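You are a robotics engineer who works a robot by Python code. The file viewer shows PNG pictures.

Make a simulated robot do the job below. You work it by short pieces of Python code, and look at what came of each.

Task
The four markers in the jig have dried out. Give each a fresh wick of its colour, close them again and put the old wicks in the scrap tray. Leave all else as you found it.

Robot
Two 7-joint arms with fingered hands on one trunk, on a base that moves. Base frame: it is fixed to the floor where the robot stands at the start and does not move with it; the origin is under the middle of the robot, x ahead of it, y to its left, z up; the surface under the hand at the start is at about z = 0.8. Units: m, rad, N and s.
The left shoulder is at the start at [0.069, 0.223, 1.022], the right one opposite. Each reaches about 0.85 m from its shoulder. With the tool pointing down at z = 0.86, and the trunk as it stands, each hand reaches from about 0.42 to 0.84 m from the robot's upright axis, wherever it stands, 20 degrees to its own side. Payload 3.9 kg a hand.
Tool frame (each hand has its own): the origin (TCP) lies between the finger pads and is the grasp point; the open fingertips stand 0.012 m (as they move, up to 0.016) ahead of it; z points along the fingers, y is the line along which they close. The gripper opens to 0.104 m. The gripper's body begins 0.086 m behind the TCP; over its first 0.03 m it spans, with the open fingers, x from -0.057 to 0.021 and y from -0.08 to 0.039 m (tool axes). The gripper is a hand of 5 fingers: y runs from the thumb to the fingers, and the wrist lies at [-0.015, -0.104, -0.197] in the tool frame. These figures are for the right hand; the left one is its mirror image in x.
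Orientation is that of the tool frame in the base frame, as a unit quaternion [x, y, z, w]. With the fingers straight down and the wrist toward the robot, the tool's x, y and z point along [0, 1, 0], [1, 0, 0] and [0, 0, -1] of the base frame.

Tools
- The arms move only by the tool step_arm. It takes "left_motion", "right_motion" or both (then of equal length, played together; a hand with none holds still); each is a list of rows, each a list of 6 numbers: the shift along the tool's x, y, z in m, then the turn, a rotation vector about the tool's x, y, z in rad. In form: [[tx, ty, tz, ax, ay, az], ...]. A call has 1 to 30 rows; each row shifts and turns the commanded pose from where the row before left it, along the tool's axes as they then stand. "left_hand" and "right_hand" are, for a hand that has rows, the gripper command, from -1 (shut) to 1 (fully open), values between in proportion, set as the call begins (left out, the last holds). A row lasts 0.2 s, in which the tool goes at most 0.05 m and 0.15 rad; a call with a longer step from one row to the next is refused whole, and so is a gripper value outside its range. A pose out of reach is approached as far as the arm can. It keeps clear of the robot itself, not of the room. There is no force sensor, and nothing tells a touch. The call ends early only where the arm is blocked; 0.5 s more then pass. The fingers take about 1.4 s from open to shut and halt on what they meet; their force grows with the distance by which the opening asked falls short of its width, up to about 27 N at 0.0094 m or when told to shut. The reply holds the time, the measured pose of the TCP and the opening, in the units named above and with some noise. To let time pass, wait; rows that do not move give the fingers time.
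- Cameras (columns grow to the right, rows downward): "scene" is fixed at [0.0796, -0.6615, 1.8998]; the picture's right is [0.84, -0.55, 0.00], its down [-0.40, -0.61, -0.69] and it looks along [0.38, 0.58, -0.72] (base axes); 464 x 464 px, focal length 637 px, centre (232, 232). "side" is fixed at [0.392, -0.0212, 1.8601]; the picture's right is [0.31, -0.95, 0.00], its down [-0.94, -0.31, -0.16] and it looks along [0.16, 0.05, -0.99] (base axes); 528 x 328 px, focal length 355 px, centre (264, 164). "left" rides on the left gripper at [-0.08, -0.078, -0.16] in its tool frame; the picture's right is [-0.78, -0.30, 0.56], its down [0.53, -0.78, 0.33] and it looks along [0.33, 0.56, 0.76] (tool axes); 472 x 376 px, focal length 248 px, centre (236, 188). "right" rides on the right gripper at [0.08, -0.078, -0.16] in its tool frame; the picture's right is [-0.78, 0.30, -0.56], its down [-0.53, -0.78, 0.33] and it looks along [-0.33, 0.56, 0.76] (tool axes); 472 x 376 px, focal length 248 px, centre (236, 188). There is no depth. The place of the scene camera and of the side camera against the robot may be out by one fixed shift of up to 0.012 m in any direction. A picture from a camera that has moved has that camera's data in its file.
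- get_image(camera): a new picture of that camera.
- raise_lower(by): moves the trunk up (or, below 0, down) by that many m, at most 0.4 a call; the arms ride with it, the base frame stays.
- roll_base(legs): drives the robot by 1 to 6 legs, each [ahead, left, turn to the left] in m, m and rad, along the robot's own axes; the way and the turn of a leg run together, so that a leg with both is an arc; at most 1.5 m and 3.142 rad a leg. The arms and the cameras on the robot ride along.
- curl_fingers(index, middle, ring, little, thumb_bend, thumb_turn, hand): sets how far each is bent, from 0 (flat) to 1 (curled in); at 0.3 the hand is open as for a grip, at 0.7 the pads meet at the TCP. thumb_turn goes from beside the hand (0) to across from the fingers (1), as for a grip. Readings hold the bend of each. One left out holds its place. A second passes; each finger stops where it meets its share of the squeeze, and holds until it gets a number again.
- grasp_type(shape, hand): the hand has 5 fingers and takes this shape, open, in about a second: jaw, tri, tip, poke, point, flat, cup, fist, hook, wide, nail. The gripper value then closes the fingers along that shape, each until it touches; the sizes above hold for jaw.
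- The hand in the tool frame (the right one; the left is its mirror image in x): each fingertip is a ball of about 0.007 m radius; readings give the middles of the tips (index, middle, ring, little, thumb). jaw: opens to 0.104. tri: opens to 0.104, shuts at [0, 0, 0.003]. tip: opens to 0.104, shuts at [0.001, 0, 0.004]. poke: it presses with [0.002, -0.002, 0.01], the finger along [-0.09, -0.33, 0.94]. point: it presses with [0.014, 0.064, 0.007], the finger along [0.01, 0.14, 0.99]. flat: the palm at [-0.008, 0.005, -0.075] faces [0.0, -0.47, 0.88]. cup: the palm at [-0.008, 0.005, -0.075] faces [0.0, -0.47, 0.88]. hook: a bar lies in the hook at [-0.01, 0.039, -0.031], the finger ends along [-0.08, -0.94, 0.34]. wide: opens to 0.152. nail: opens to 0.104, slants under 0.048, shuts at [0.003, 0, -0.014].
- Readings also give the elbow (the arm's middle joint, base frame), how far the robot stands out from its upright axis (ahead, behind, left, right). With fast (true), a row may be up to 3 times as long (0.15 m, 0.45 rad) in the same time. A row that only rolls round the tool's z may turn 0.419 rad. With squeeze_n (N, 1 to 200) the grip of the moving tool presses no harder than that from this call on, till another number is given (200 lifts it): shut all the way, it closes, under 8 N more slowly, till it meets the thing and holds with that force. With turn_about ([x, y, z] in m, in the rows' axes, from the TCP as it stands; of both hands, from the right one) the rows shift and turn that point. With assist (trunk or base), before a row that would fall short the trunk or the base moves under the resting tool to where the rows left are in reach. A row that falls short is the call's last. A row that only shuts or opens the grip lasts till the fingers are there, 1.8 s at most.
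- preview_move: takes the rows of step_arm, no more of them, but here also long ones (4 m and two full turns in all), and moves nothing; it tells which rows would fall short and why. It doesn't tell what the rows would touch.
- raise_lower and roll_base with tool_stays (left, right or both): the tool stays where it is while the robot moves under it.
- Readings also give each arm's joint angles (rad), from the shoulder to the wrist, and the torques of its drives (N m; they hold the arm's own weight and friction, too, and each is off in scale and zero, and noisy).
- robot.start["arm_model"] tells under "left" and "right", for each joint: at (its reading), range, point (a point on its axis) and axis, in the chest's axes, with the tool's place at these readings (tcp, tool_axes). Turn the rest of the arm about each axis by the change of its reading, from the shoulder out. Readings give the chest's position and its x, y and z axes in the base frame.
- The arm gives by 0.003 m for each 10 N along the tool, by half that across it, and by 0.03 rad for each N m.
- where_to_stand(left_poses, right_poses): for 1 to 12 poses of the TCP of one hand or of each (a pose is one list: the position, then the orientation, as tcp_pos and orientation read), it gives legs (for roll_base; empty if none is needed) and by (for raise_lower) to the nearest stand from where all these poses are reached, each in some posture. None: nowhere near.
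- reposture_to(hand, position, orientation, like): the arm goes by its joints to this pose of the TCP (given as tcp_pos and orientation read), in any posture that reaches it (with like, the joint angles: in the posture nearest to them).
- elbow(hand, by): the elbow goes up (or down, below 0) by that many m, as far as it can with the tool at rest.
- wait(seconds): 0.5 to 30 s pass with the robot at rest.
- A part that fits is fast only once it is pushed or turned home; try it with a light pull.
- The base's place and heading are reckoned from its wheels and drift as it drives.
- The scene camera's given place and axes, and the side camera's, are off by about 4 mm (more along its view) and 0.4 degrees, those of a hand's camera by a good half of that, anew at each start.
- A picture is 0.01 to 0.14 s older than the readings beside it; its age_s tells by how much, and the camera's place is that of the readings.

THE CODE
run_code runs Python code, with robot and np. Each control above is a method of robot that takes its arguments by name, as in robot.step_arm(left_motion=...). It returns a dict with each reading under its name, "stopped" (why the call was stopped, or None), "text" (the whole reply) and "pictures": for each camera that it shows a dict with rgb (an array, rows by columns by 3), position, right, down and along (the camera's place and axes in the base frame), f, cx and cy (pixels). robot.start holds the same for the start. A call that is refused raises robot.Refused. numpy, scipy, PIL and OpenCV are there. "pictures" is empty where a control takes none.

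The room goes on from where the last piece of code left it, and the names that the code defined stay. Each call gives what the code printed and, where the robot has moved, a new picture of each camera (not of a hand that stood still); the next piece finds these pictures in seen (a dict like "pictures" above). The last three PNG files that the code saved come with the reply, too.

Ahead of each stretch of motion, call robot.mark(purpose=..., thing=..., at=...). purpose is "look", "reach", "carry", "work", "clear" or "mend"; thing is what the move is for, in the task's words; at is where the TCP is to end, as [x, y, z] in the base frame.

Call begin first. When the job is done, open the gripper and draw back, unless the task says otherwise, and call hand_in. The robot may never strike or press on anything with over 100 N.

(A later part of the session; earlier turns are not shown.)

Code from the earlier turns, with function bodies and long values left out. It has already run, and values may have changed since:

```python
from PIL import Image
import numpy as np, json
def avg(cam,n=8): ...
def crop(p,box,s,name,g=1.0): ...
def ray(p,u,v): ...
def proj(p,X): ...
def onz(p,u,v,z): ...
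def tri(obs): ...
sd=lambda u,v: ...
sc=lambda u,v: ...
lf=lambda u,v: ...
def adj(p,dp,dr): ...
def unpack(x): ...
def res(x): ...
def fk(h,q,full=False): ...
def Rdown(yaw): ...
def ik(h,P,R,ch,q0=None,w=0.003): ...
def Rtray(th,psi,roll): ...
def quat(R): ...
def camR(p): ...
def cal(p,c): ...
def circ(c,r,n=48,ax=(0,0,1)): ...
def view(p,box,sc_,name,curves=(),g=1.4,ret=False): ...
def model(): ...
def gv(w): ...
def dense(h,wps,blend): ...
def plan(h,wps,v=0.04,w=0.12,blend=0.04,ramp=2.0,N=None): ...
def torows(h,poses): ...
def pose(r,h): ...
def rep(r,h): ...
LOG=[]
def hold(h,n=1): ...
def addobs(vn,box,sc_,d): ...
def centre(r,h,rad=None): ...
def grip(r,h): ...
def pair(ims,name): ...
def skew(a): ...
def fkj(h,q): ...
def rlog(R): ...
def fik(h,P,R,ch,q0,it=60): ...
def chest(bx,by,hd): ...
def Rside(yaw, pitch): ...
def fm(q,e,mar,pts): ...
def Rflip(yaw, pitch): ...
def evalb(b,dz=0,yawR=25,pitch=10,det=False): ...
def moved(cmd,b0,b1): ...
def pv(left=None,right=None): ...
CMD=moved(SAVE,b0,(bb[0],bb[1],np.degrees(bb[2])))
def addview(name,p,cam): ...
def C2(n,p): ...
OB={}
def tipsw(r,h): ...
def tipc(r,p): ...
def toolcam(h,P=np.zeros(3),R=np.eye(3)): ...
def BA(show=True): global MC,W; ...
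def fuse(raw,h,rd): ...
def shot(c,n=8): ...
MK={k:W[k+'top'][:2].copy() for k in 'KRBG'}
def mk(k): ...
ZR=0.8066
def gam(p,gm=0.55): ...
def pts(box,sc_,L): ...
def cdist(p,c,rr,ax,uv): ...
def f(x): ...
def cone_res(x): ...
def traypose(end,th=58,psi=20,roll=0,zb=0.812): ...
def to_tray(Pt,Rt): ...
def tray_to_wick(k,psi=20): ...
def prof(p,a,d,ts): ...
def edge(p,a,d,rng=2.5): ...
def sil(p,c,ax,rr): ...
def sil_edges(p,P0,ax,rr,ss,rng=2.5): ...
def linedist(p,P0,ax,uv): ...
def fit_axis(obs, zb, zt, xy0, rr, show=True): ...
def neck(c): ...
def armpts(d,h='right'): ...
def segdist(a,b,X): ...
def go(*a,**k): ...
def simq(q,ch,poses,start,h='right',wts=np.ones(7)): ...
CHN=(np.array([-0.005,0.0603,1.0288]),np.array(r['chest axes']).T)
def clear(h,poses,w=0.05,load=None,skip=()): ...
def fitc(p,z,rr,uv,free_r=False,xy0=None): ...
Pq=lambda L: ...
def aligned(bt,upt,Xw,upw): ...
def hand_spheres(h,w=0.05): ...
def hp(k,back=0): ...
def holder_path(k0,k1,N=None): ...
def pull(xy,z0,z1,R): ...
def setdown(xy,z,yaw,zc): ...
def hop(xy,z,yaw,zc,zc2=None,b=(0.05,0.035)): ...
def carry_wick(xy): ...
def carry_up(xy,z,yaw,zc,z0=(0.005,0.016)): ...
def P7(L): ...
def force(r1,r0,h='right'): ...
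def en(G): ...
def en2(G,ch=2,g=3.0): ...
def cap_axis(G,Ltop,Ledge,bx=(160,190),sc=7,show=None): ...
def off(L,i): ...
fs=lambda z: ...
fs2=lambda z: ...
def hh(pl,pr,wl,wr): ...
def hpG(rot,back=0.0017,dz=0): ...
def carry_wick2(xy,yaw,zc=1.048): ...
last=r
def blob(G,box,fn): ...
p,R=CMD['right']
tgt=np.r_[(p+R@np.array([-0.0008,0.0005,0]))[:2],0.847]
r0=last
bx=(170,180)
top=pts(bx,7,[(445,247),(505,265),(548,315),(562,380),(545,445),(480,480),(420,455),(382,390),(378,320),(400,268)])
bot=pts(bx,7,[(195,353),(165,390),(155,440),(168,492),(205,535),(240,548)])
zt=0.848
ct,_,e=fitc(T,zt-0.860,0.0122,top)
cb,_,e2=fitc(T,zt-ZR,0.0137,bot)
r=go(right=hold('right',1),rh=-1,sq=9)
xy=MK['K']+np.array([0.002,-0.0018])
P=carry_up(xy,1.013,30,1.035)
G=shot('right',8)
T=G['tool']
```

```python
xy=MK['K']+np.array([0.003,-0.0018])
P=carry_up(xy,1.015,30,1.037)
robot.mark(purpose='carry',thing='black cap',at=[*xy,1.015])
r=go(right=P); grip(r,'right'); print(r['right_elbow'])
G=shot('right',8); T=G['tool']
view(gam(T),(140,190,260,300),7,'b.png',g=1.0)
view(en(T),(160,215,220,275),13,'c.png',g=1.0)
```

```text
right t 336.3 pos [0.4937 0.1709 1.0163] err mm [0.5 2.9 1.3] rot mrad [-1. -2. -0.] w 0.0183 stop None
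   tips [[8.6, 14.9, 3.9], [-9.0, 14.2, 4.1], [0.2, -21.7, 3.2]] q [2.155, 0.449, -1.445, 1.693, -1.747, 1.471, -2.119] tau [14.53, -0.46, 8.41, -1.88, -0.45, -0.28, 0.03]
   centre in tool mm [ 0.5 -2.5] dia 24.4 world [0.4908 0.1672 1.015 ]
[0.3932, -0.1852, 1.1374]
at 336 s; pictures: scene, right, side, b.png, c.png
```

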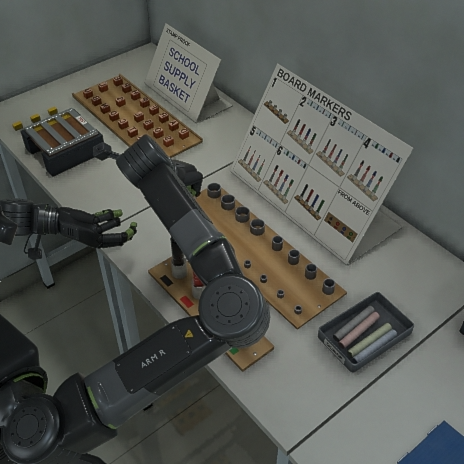

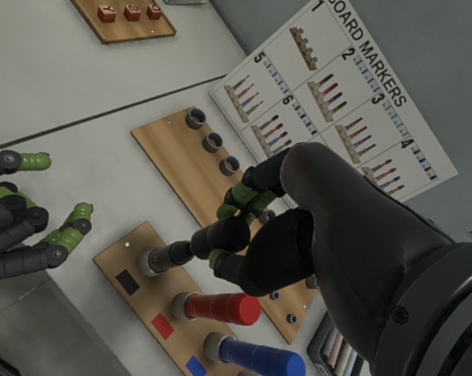

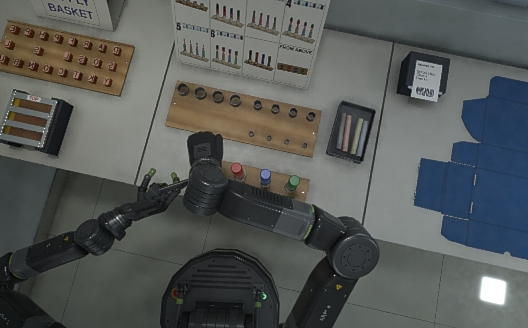

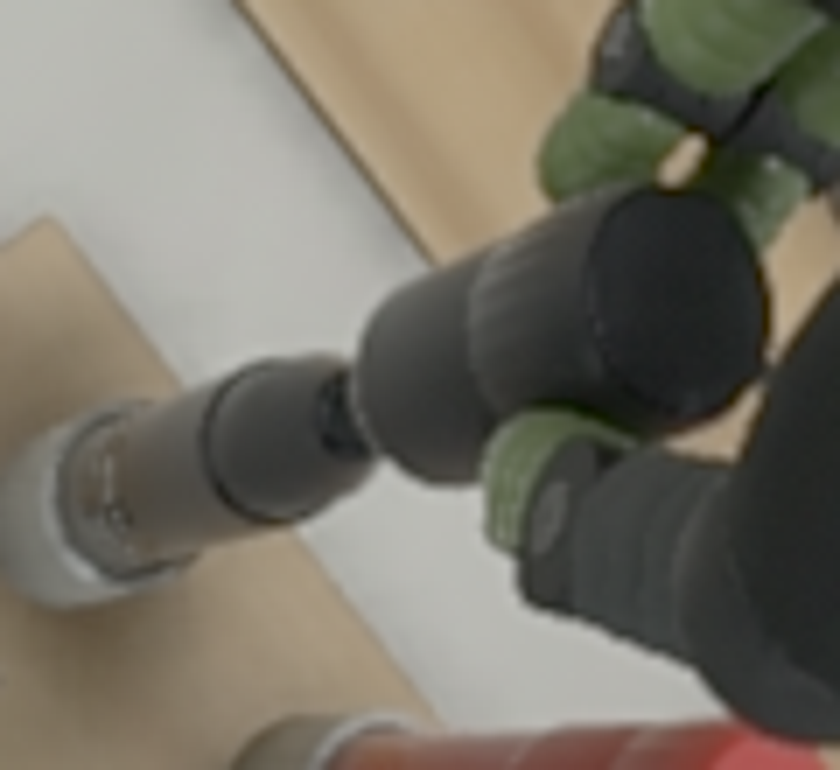

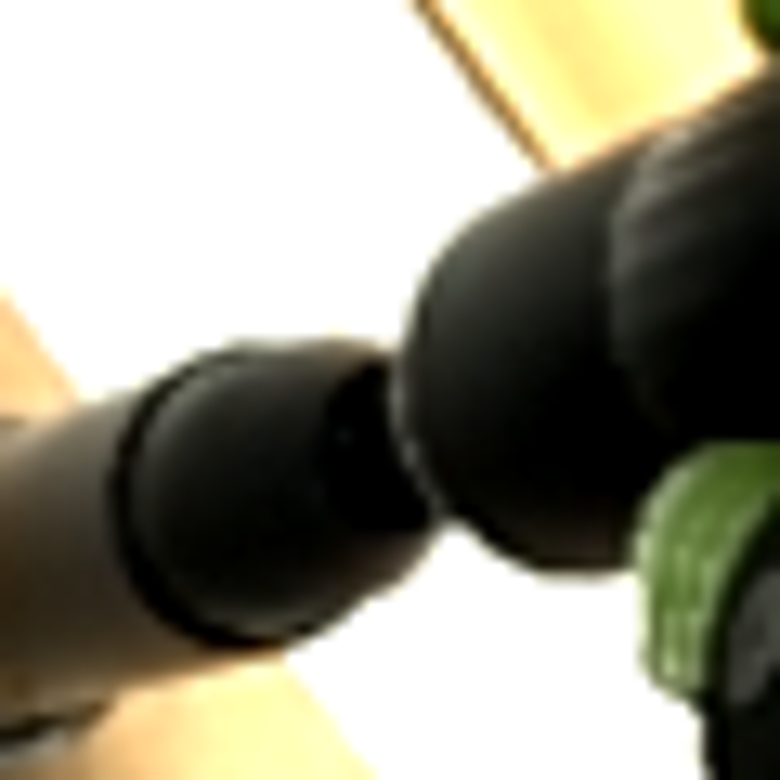

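```python
bx=(140,190)
cbp=pts(bx,7,[(410,283),(378,308),(359,345),(355,390),(368,435),(400,470),(445,486)])
ctp_=pts(bx,7,[(655,185),(715,200),(755,250),(771,310),(758,378),(700,420),(635,400),(597,340),(588,270),(610,210)])
lg=pts(bx,7,[(262,360),(225,378),(203,412),(199,450),(210,487),(240,515),(280,526)])
so=pts(bx,7,[(140,402),(90,417),(60,460),(56,510),(78,555),(125,582),(175,570)])
zt=1.016
for zb in (0.0405,0.0416,0.0425):
    cb,_,e=fitc(T,zb,0.0137,cbp); ct,_,e2=fitc(T,zb-0.0535,0.0122,ctp_); print(zb,'bottom',cb*1e3,round(e,2),'top',ct*1e3,round(e2,2))
cl,_,e=fitc(T,zt-0.9175,0.0125,lg); print('ledge',cl*1e3,e,fitc(T,zt-0.9175,0.0125,lg,free_r=True),fitc(G,0.9175,0.0125,lg),MK['K'])
cs,rs,e=fitc(T,zt-0.849,0.0135,so,free_r=True); print('socket',cs*1e3,rs,e)
cb,_,e=fitc(T,0.0416,0.0137,cbp); ct,_,e2=fitc(T,0.0416-0.0535,0.0122,ctp_)
view(gam(T),(140,190,260,300),7,'b.png',curves=[circ((*cb,0.0416),0.0137),circ((*ct,0.0416-0.0535),0.0122),circ((*cl,zt-0.9175),0.0125),circ((*cs,zt-0.849),rs)],g=1.0)
```

```text
0.0405 bottom [ 0.5173 -2.0454] 0.41 top [ 1.1949 -2.7568] 0.69
0.0416 bottom [ 0.1644 -1.6868] 0.36 top [ 0.6245 -2.204 ] 0.6
0.0425 bottom [-0.1273 -1.3931] 0.31 top [ 0.1586 -1.7523] 0.53
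ledge [ 0.7839 -2.2842] 0.14236603406268 (array([ 0.0007, -0.0023]), np.float64(0.012538072193210136), np.float64(0.14667586803457852)) (array([0.4914, 0.1708]), 0.0125, np.float64(0.14023287104026108)) [0.4902 0.1698]
socket [-0.4373 -1.4579] 0.01598962394679093 0.315362310508023
at 336 s; pictures: b.png
```

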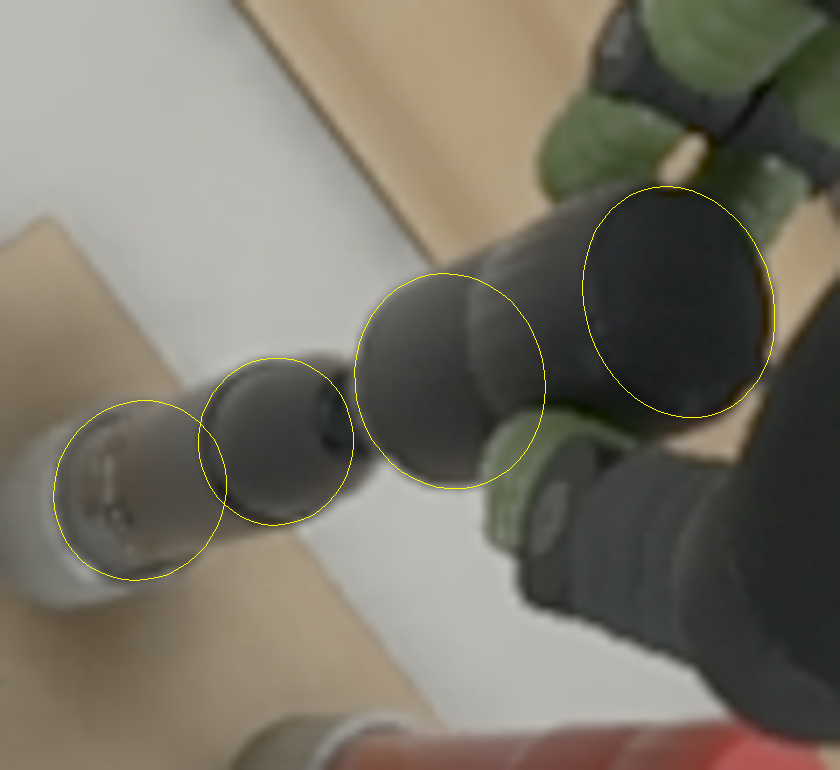

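```python
p,R=CMD['right']
Xw=p+R@np.array([0.0006,-0.0022,0.0985]); 
bt=(0.0002,-0.0017,0.0416); upt=(0.0002,-0.0003,-0.0535)
fc=aligned(bt,upt,Xw,(0,0,1)); print(Xw,fc(0.9175))
P=[fc(z) for z in (0.968,0.958,0.947,0.937,0.929,0.9235,0.921)]
d=clear('right',P+[fc(0.909)],w=0.025,skip=('mK',)); assert d>0.012
robot.mark(purpose='carry',thing='black cap',at=P[-1][0].tolist())
r0=last
r=go(right=P); grip(r,'right'); print('F',force(r,r0))
G=shot('right',8); T=G['tool']
pair([view(gam(T),(150,190,250,290),7,'',g=1.0,ret=True),view(en2(T),(150,190,250,290),7,'',g=1.0,ret=True)],'b.png')
```

```text
[0.491  0.1675 0.9165] (array([0.4928, 0.1681, 0.9591]), array([[-0.5   ,  0.866 , -0.0067],
       [ 0.866 ,  0.5   ,  0.0004],
       [ 0.0037, -0.0056, -1.    ]]))
right 8 rows; nearest: [('mR', 21, 'row', 7, 's', 59), ('mB', 89, 'row', 7, 's', 59), ('sockK', 91, 'row', 7, 's', 0), ('sockR', 103, 'row', 7, 's', 20)]
   forearm 125 mm from G (row 7), table 257 mm; end elbow [ 0.404 -0.196  1.105] margin 0.54 j6
right t 338.0 pos [0.4928 0.1688 0.9635] err mm [-0.   0.7  0.9] rot mrad [-1. -8. -0.] w 0.0192 stop None
   tips [[8.9, 14.2, 4.4], [-9.6, 13.4, 3.7], [0.2, -21.7, 3.2]] q [2.08, 0.48, -1.511, 1.785, -1.834, 1.398, -2.044] tau [14.12, -0.4, 7.41, -1.56, -0.53, -0.27, 0.15]
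   centre in tool mm [ 0.4 -2.7] dia 23.9 world [0.4903 0.1671 0.9626]
F [ 0.8012  0.525  -1.5886]
at 338 s; pictures: scene, right, side, b.png
```

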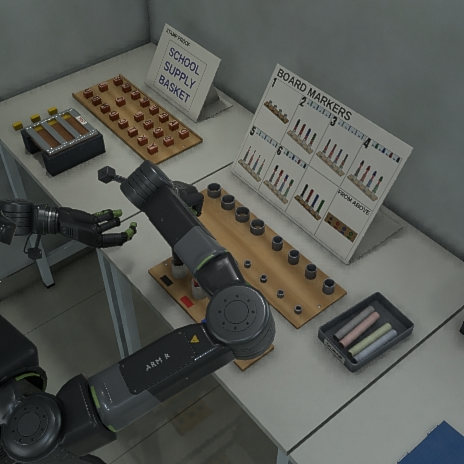

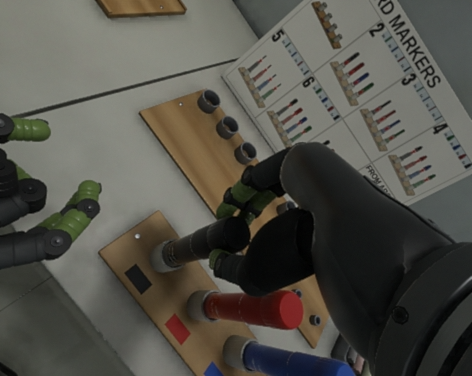

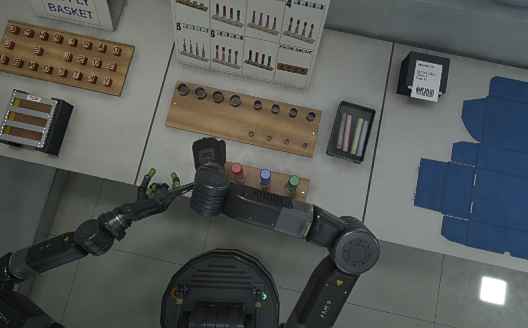

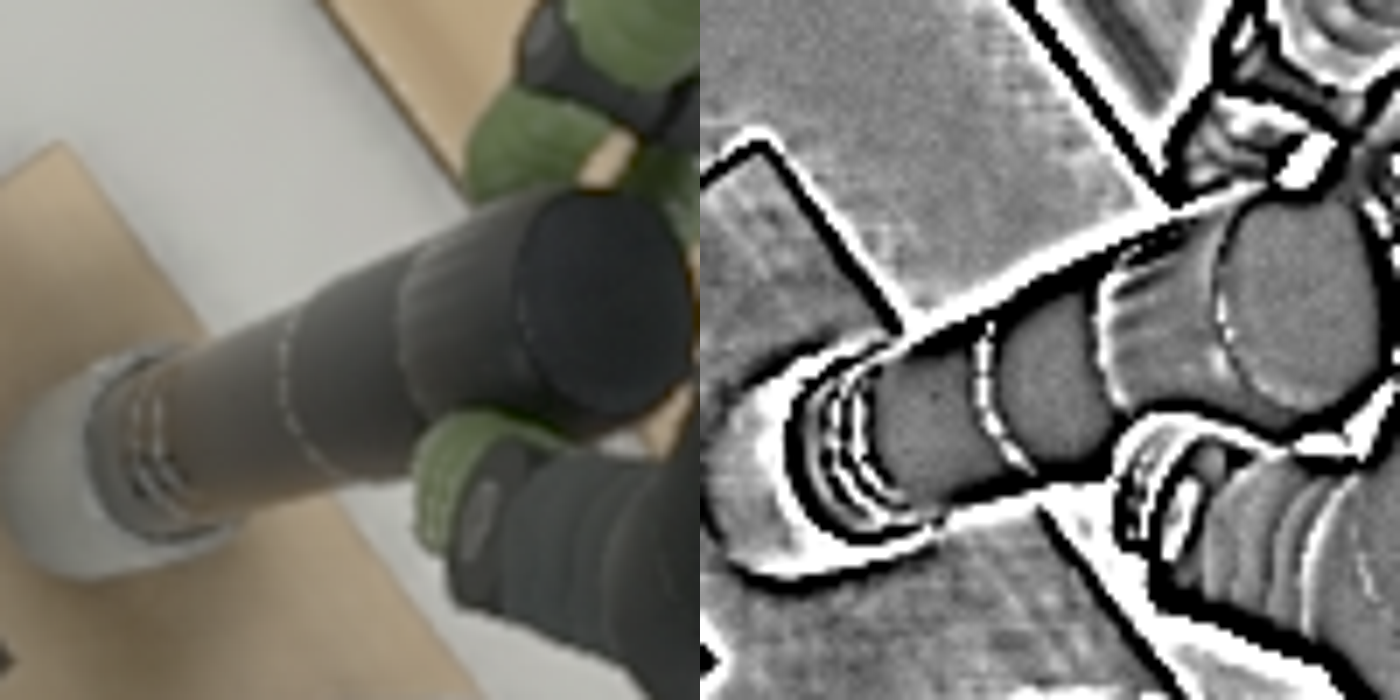

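```python
P=[fc(z) for z in (0.918,0.915,0.912,0.909,0.909)]
robot.mark(purpose='work',thing='black cap',at=P[-1][0].tolist())
r0=last
r=go(right=P,sq=16); grip(r,'right'); print('F',force(r,r0))
G=shot('right',8); T=G['tool']
pair([view(gam(T),(150,190,250,290),7,'',g=1.0,ret=True),view(en2(T),(150,190,250,290),7,'',g=1.0,ret=True)],'b.png')
```

```text
right t 339.4 pos [0.4922 0.169  0.9598] err mm [-0.6  0.9  9.2] rot mrad [ 8. -7. -0.] w 0.0182 stop None
   tips [[8.8, 14.0, 3.0], [-7.9, 13.0, 4.2], [0.2, -21.7, 3.2]] q [2.07, 0.482, -1.511, 1.789, -1.845, 1.389, -2.037] tau [7.43, -1.3, 2.5, -0.65, 0.7, 0.5, -0.05]
   centre in tool mm [ 1.4 -3.1] dia 23.3 world [0.4894 0.1678 0.9506]
F [ -0.0426   0.1915 -13.7145]
at 339 s; pictures: scene, right, side, b.png
```

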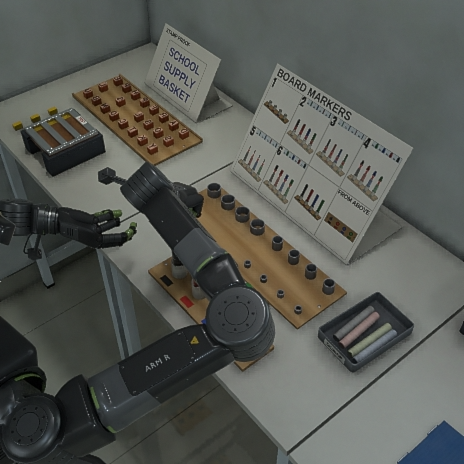

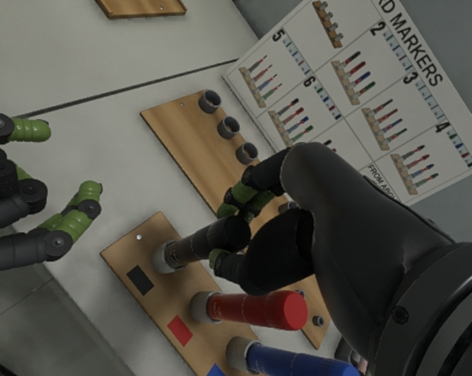

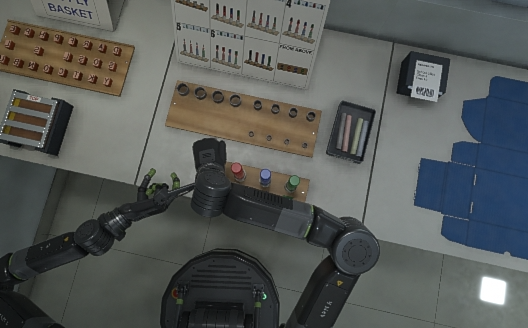

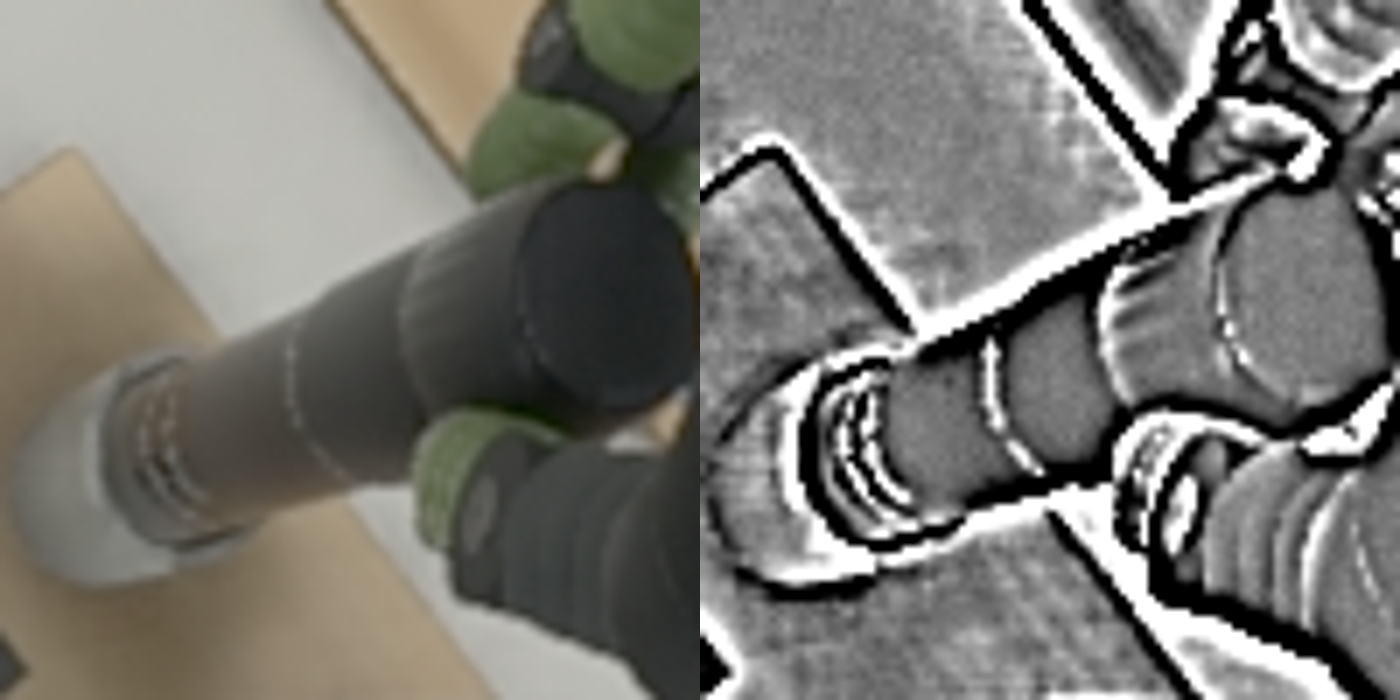

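```python
G0=G
P=[fc(z) for z in (0.915,0.921,0.9255,0.9265)]
robot.mark(purpose='work',thing='black cap',at=P[-1][0].tolist())
r=go(right=P); grip(r,'right'); print('F',force(r,r0))
G=shot('right',8); T=G['tool']
pair([view(gam(T),(140,200,230,290),8,'',g=1.0,ret=True),view(en2(T),(140,200,230,290),8,'',g=1.0,ret=True)],'b.png')
pair([view(gam(G0),(140,200,230,290),8,'',g=1.0,ret=True),view(en2(G0),(140,200,230,290),8,'',g=1.0,ret=True)],'a.png')
```

```text
right t 340.7 pos [0.4921 0.1691 0.9683] err mm [-0.7  1.   0.2] rot mrad [-0. -2. -0.] w 0.0175 stop None
   tips [[8.4, 13.4, 3.9], [-9.1, 13.2, 4.4], [0.2, -21.7, 3.2]] q [2.087, 0.475, -1.501, 1.773, -1.82, 1.408, -2.053] tau [15.22, -1.19, 7.54, -1.61, -0.58, -0.28, 0.07]
   centre in tool mm [-0.2 -3.1] dia 23.2 world [0.4902 0.1664 0.9681]
F [-0.5302 -0.2841  1.4532]
at 341 s; pictures: scene, right, side, b.png, a.png
```

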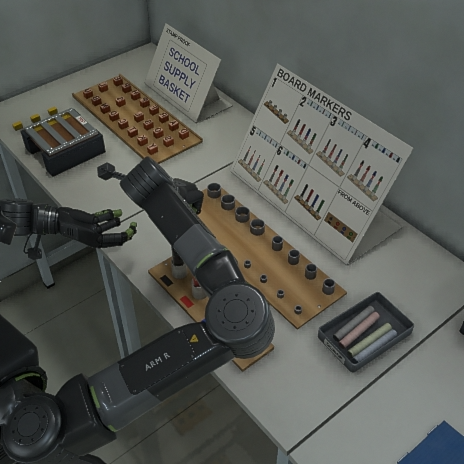

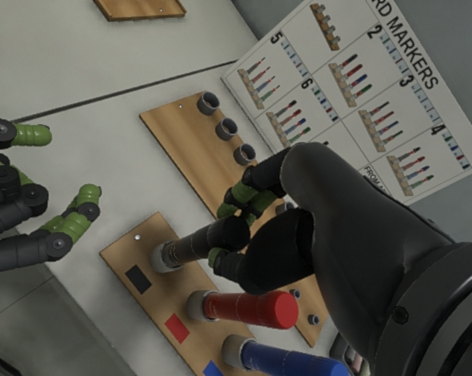

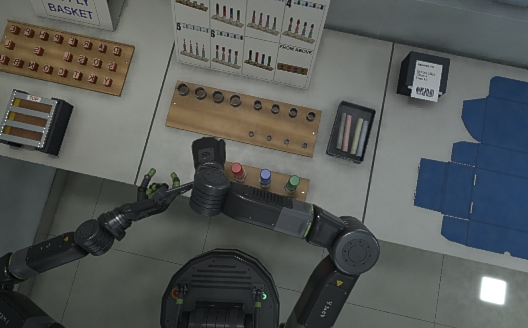

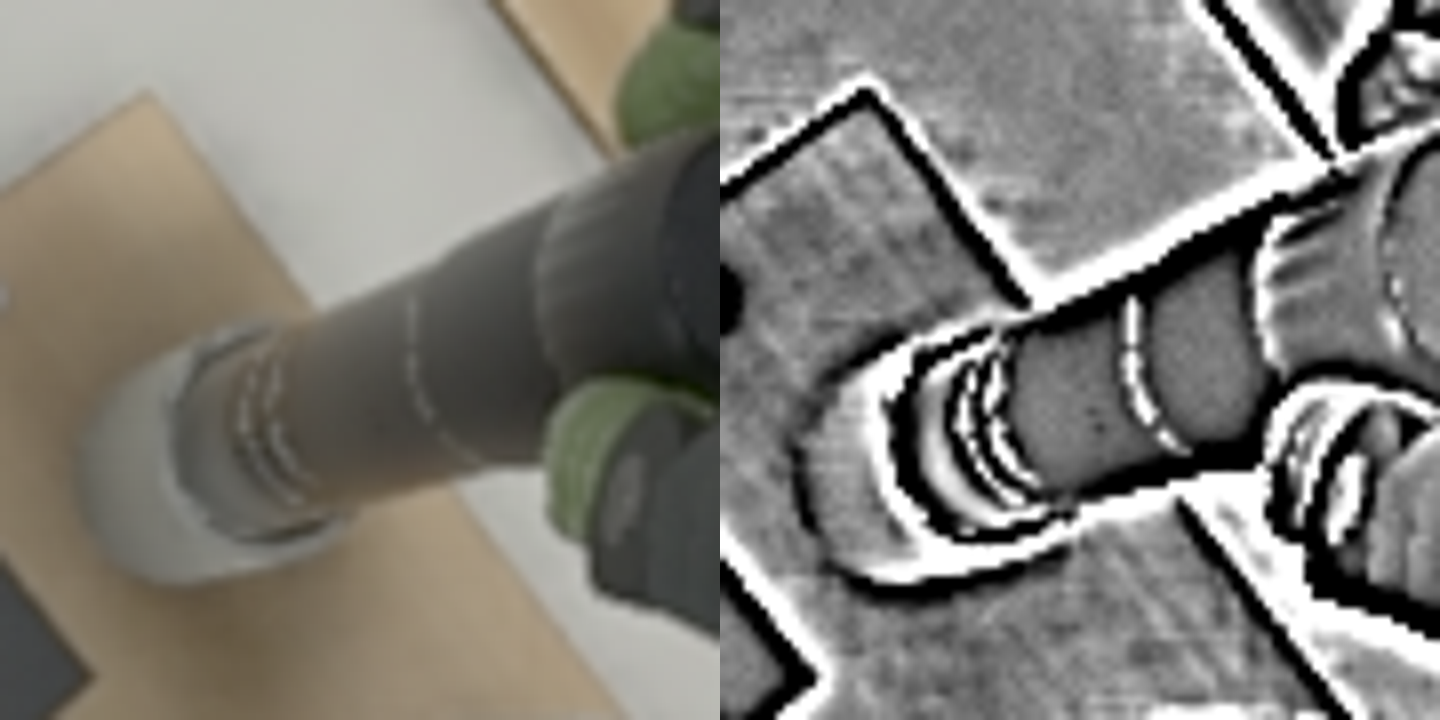

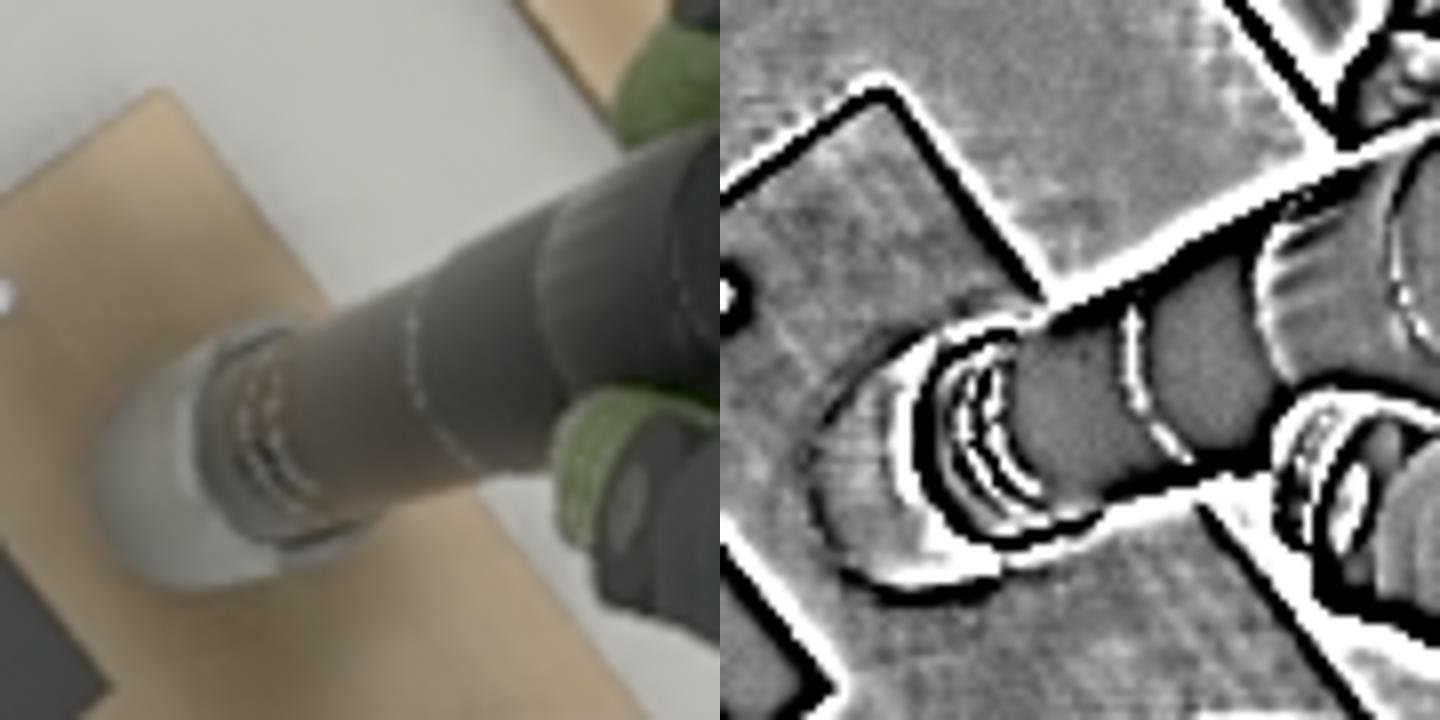

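```python
P=[fc(z) for z in (0.922,0.9175)]
robot.mark(purpose='carry',thing='black marker',at=P[-1][0].tolist())
r=go(right=P,sq=10); print('F',force(r,r0))
OB['mK']=(*MK['K'],0.0137,0.971)
for pos,yaw in (((0.47,-0.22,1.03),30),((0.45,-0.2,1.03),40),((0.46,-0.2,1.02),35)):
    c=toolcam('right',np.array(pos),Rdown(yaw))
    print(pos,yaw,[proj(c,np.r_[MK[k],z]).round().tolist() for k in 'KRBG' for z in (0.905,0.971)])
p,R=CMD['right']
P=plan('right',[((*p[:2],1.035),None),((0.46,-0.2,1.035),Rdown(35))],blend=[0.04],ramp=1.5)
clear('right',P,w=0.06); go(right=P,prev=True)
```

```text
right t 341.8 pos [0.4916 0.1694 0.9606] err mm [-1.2  1.3  1.5] rot mrad [-0. -2. -0.] w 0.0185 stop None
   tips [[8.4, 13.4, 3.9], [-10.2, 13.5, 2.2], [1.0, -21.1, 3.6]] q [2.073, 0.478, -1.508, 1.785, -1.836, 1.398, -2.04] tau [13.59, -0.84, 7.12, -1.44, -0.26, -0.16, 0.05]
F [-0.8271 -0.3384 -0.9854]
(0.47, -0.22, 1.03) 30 [[14.0, -33.0], [5.0, -101.0], [54.0, 20.0], [54.0, -35.0], [92.0, 73.0], [100.0, 29.0], [130.0, 123.0], [144.0, 89.0]]
(0.45, -0.2, 1.03) 40 [[99.0, -3.0], [106.0, -53.0], [123.0, 42.0], [134.0, -1.0], [147.0, 89.0], [163.0, 53.0], [172.0, 135.0], [192.0, 108.0]]
(0.46, -0.2, 1.02) 35 [[63.0, -19.0], [65.0, -79.0], [95.0, 31.0], [103.0, -19.0], [127.0, 81.0], [140.0, 41.0], [158.0, 131.0], [177.0, 100.0]]
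right 13 rows; nearest: [('mK', 14, 'row', 0, 's', 20), ('mR', 32, 'row', 0, 's', 59), ('mB', 53, 'row', 6, 's', 10), ('mG', 53, 'row', 8, 's', 10)]
   forearm 137 mm from G (row 0), table 268 mm; end elbow [ 0.219 -0.446  1.047] margin 0.09 j7
13 rows: every row is in reach
right fingertips at the last pose, as now bent (base frame): [[0.465, -0.183, 1.031], [0.475, -0.199, 1.032], [0.469, -0.222, 1.1], [0.475, -0.232, 1.105], [0.441, -0.21, 1.032]]
at 342 s; pictures: scene, right, side
```

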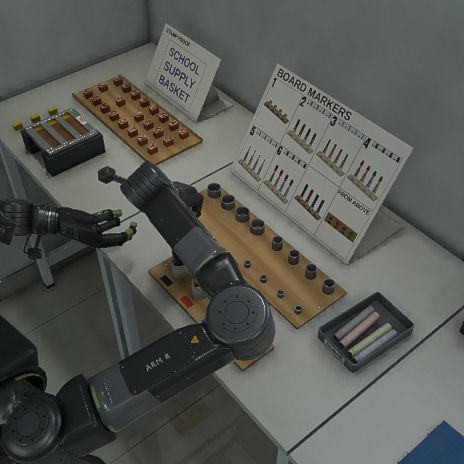

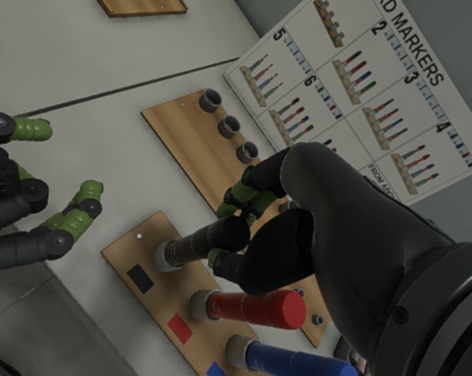

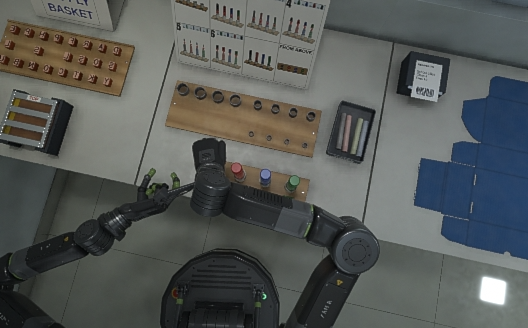

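```python
G=shot('right',8)
pair([view(gam(G),(185,280,315,376),5,'',g=1.0,ret=True),view(en2(G),(185,280,315,376),5,'',g=1.0,ret=True)],'a.png')
p,R=CMD['right']
end=(0.45,-0.31,1.03)
pre=[(p+[0,0,0.001],R),(p+[0,0,0.002],R)]
sv=CMD['right']; CMD['right']=list(pre[-1])
P=pre+plan('right',[((*p[:2],1.035),None),(end,Rdown(10))],blend=[0.04],ramp=1.5); CMD['right']=sv
d=clear('right',P,w=0.065); assert d>0.03
r=go(right=P,prev=True); assert 'every row' in r['text']
robot.mark(purpose='clear',thing='black marker',at=list(end))
r=go(right=P,rh=gv(0.07))
Sc=shot('scene',8); S=shot('side',8)
view(gam(Sc,0.7),(135,195,285,375),5,'b.png',g=1.0)
view(gam(S,0.7),(150,70,400,220),5,'c.png',g=1.0)
```

```text
right 17 rows; nearest: [('mK', 17, 'row', 0, 's', 42), ('mR', 28, 'row', 0, 's', 59), ('mG', 51, 'row', 10, 's', 0), ('mB', 52, 'row', 8, 's', 0)]
   forearm 130 mm from G (row 0), table 262 mm; end elbow [ 0.166 -0.464  1.019] margin 0.23 j7
17 rows: every row is in reach
right fingertips at the last pose, as now bent (base frame): [[0.461, -0.297, 1.026], [0.463, -0.316, 1.027], [0.448, -0.334, 1.095], [0.449, -0.346, 1.1], [0.428, -0.311, 1.027]]
right t 347.0 pos [ 0.4489 -0.3082  1.031 ] err mm [-1.1  1.8  1. ] rot mrad [-1. -2. -0.] w 0.0678 stop None
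   tips [[9.0, 41.8, 4.1], [-9.4, 41.3, 3.6], [0.5, -42.7, 2.8]] q [2.227, 1.662, -1.216, 1.957, -1.553, 1.724, -2.768] tau [2.84, -6.7, 6.33, -0.48, -0.28, -0.55, 0.18]
at 347 s; pictures: scene, right, side, a.png, b.png, c.png
```

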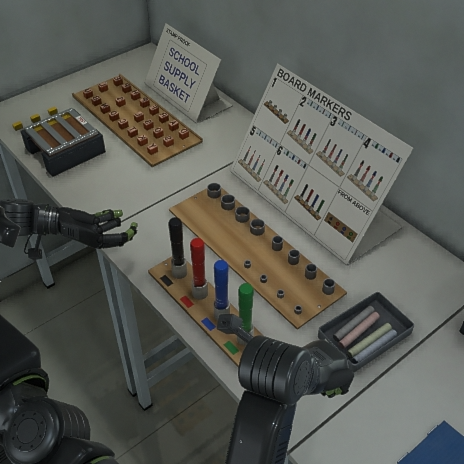

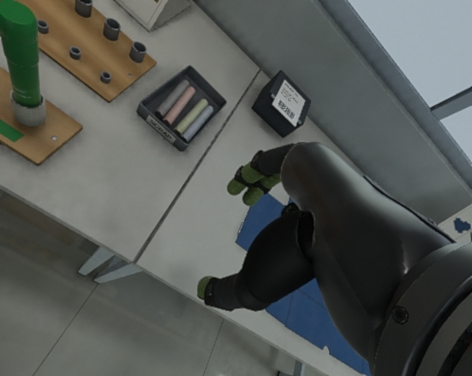

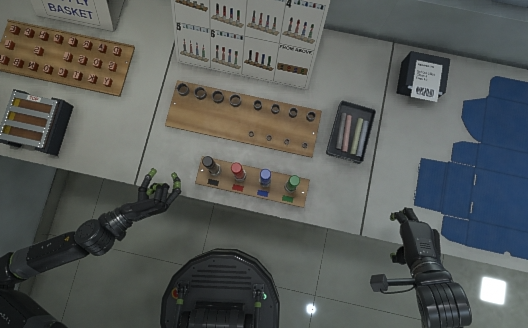

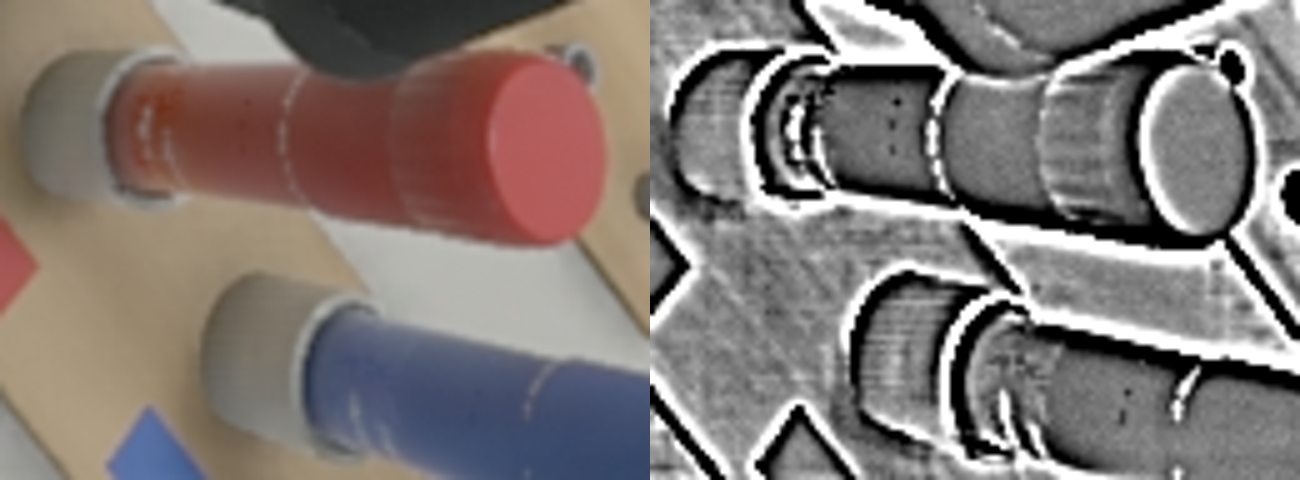

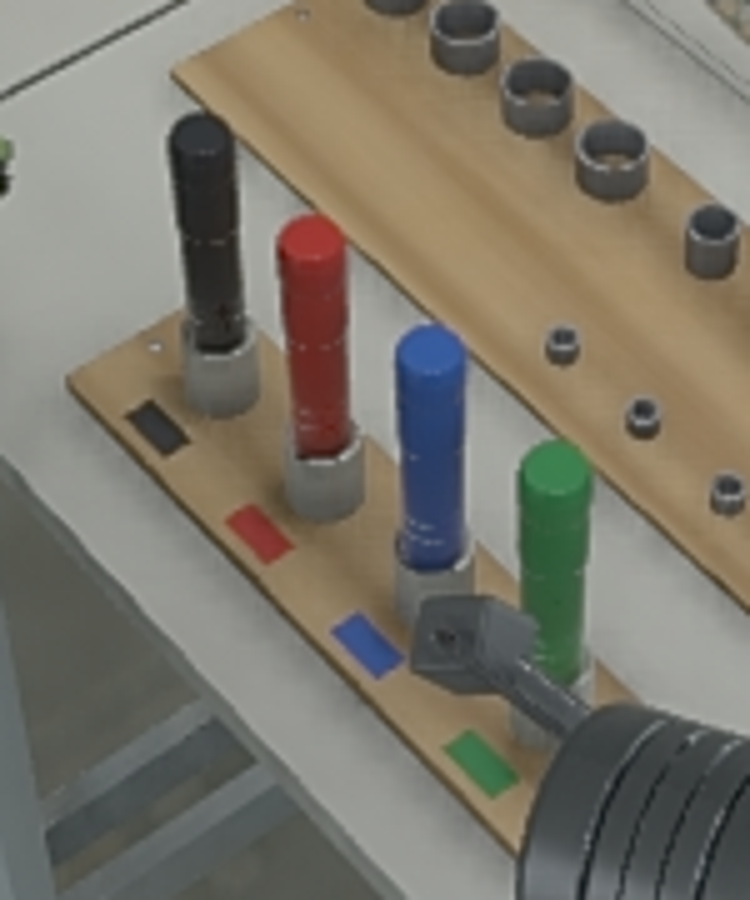

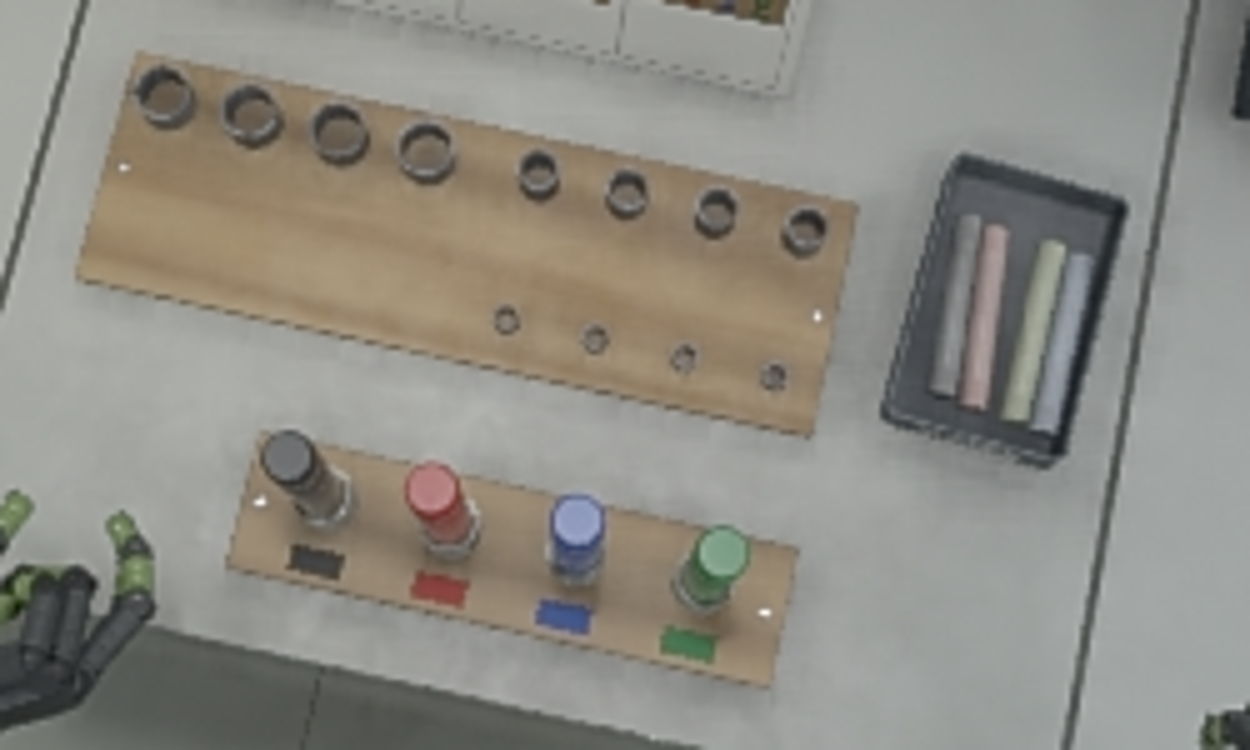

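```python
s0=robot.start['pictures']
pair([view(gam(s0['scene'],0.7),(135,195,285,375),4.5,'',g=1.0,ret=True),view(gam(Sc,0.7),(135,195,285,375),4.5,'',g=1.0,ret=True)],'a.png')
def dif(a,b):
    a=np.asarray(a['rgb']).astype(float); b=np.asarray(b['rgb']).astype(float); b=b*np.median(a)/np.median(b)
    return Image.fromarray(np.clip(np.abs(a-b)*4,0,255).astype('uint8'))
pair([Image.fromarray(np.asarray(s0['scene']['rgb']).astype('uint8')).resize((696,696)),dif(s0['scene'],Sc).resize((696,696))],'b.png')
pair([Image.fromarray(np.asarray(s0['side']['rgb']).astype('uint8')).resize((792,492)),dif(s0['side'],S).resize((792,492))],'c.png')
```

```text
at 347 s; pictures: a.png, b.png, c.png
```

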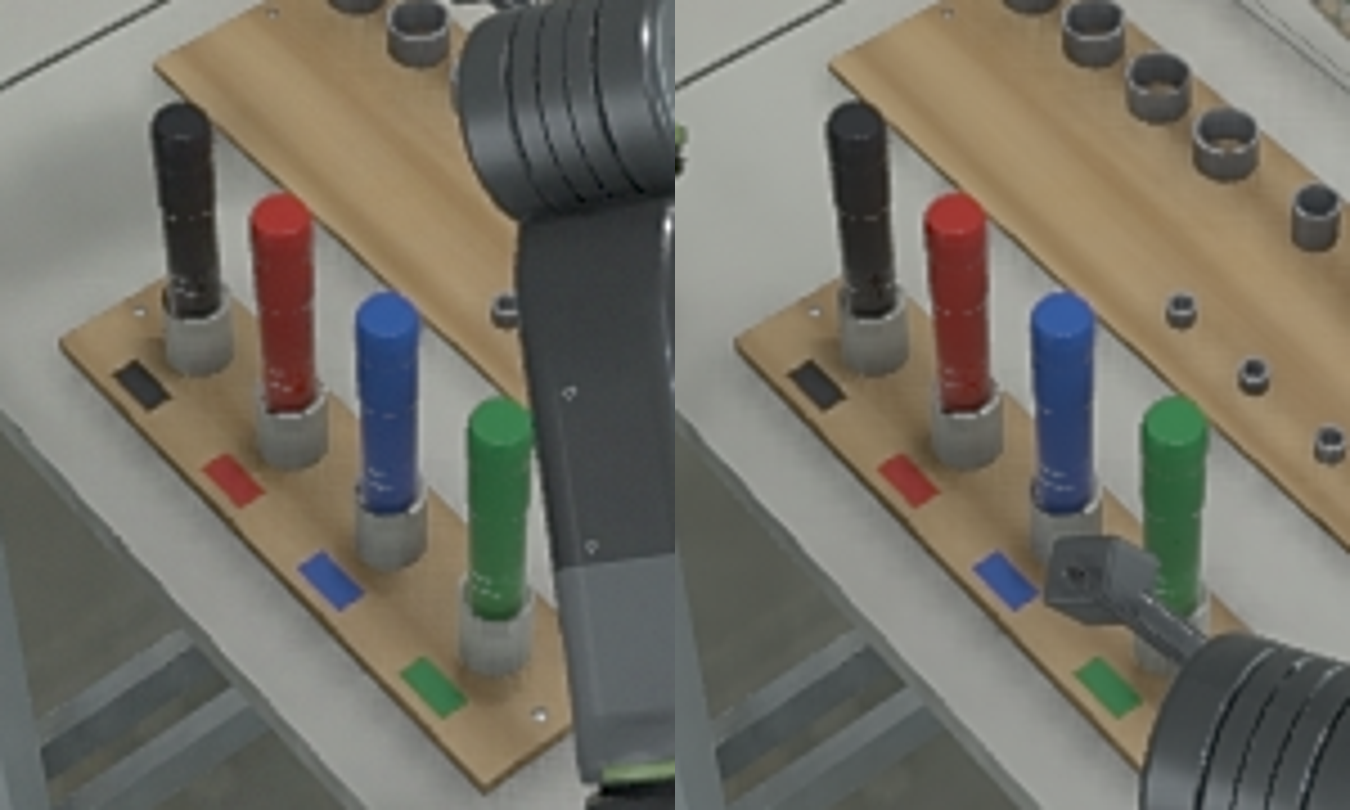

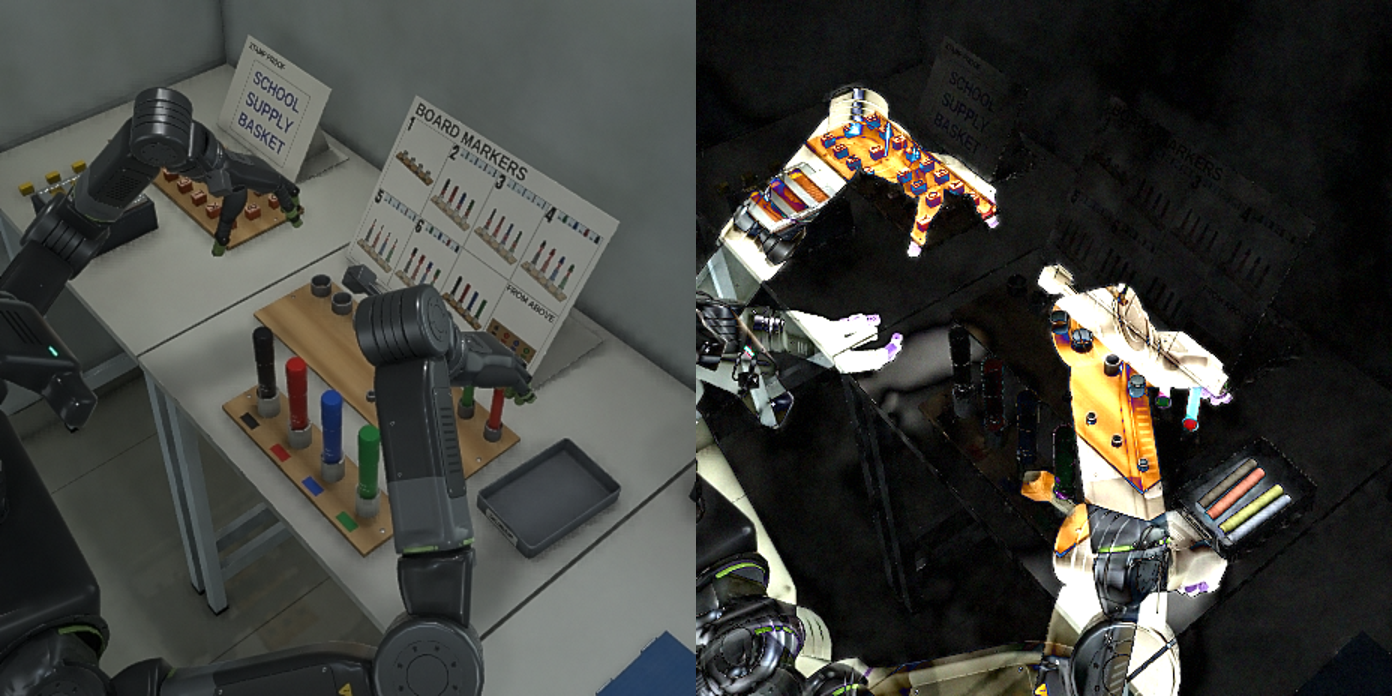

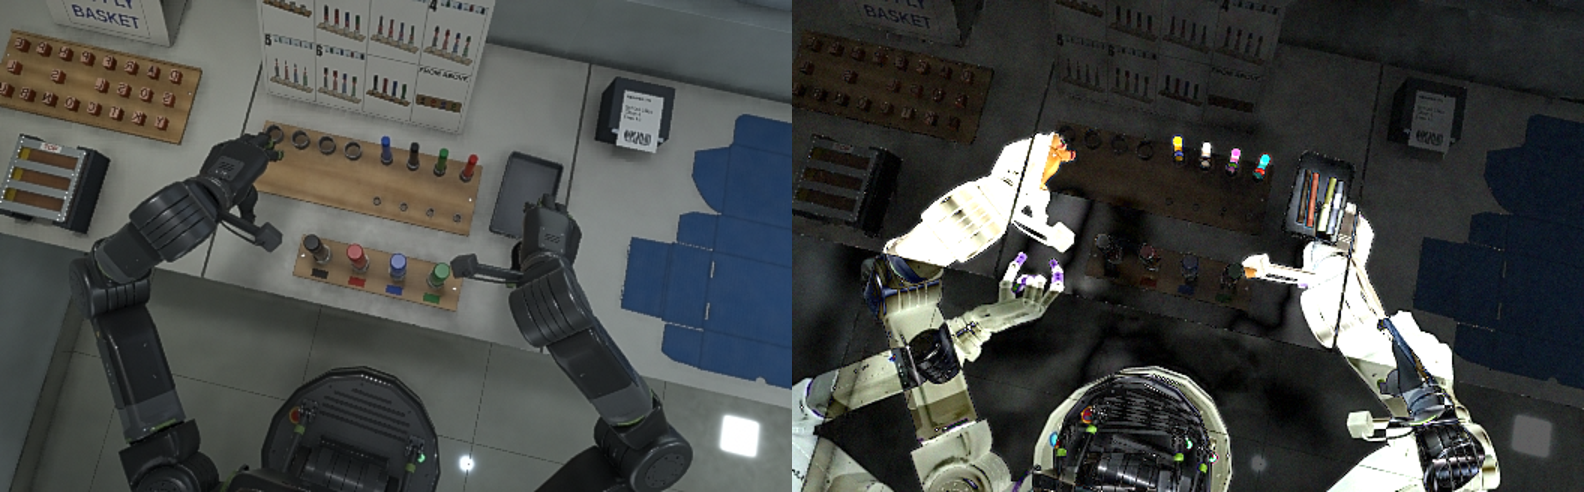

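Request:
hand_in()

```text
Handed in.
```

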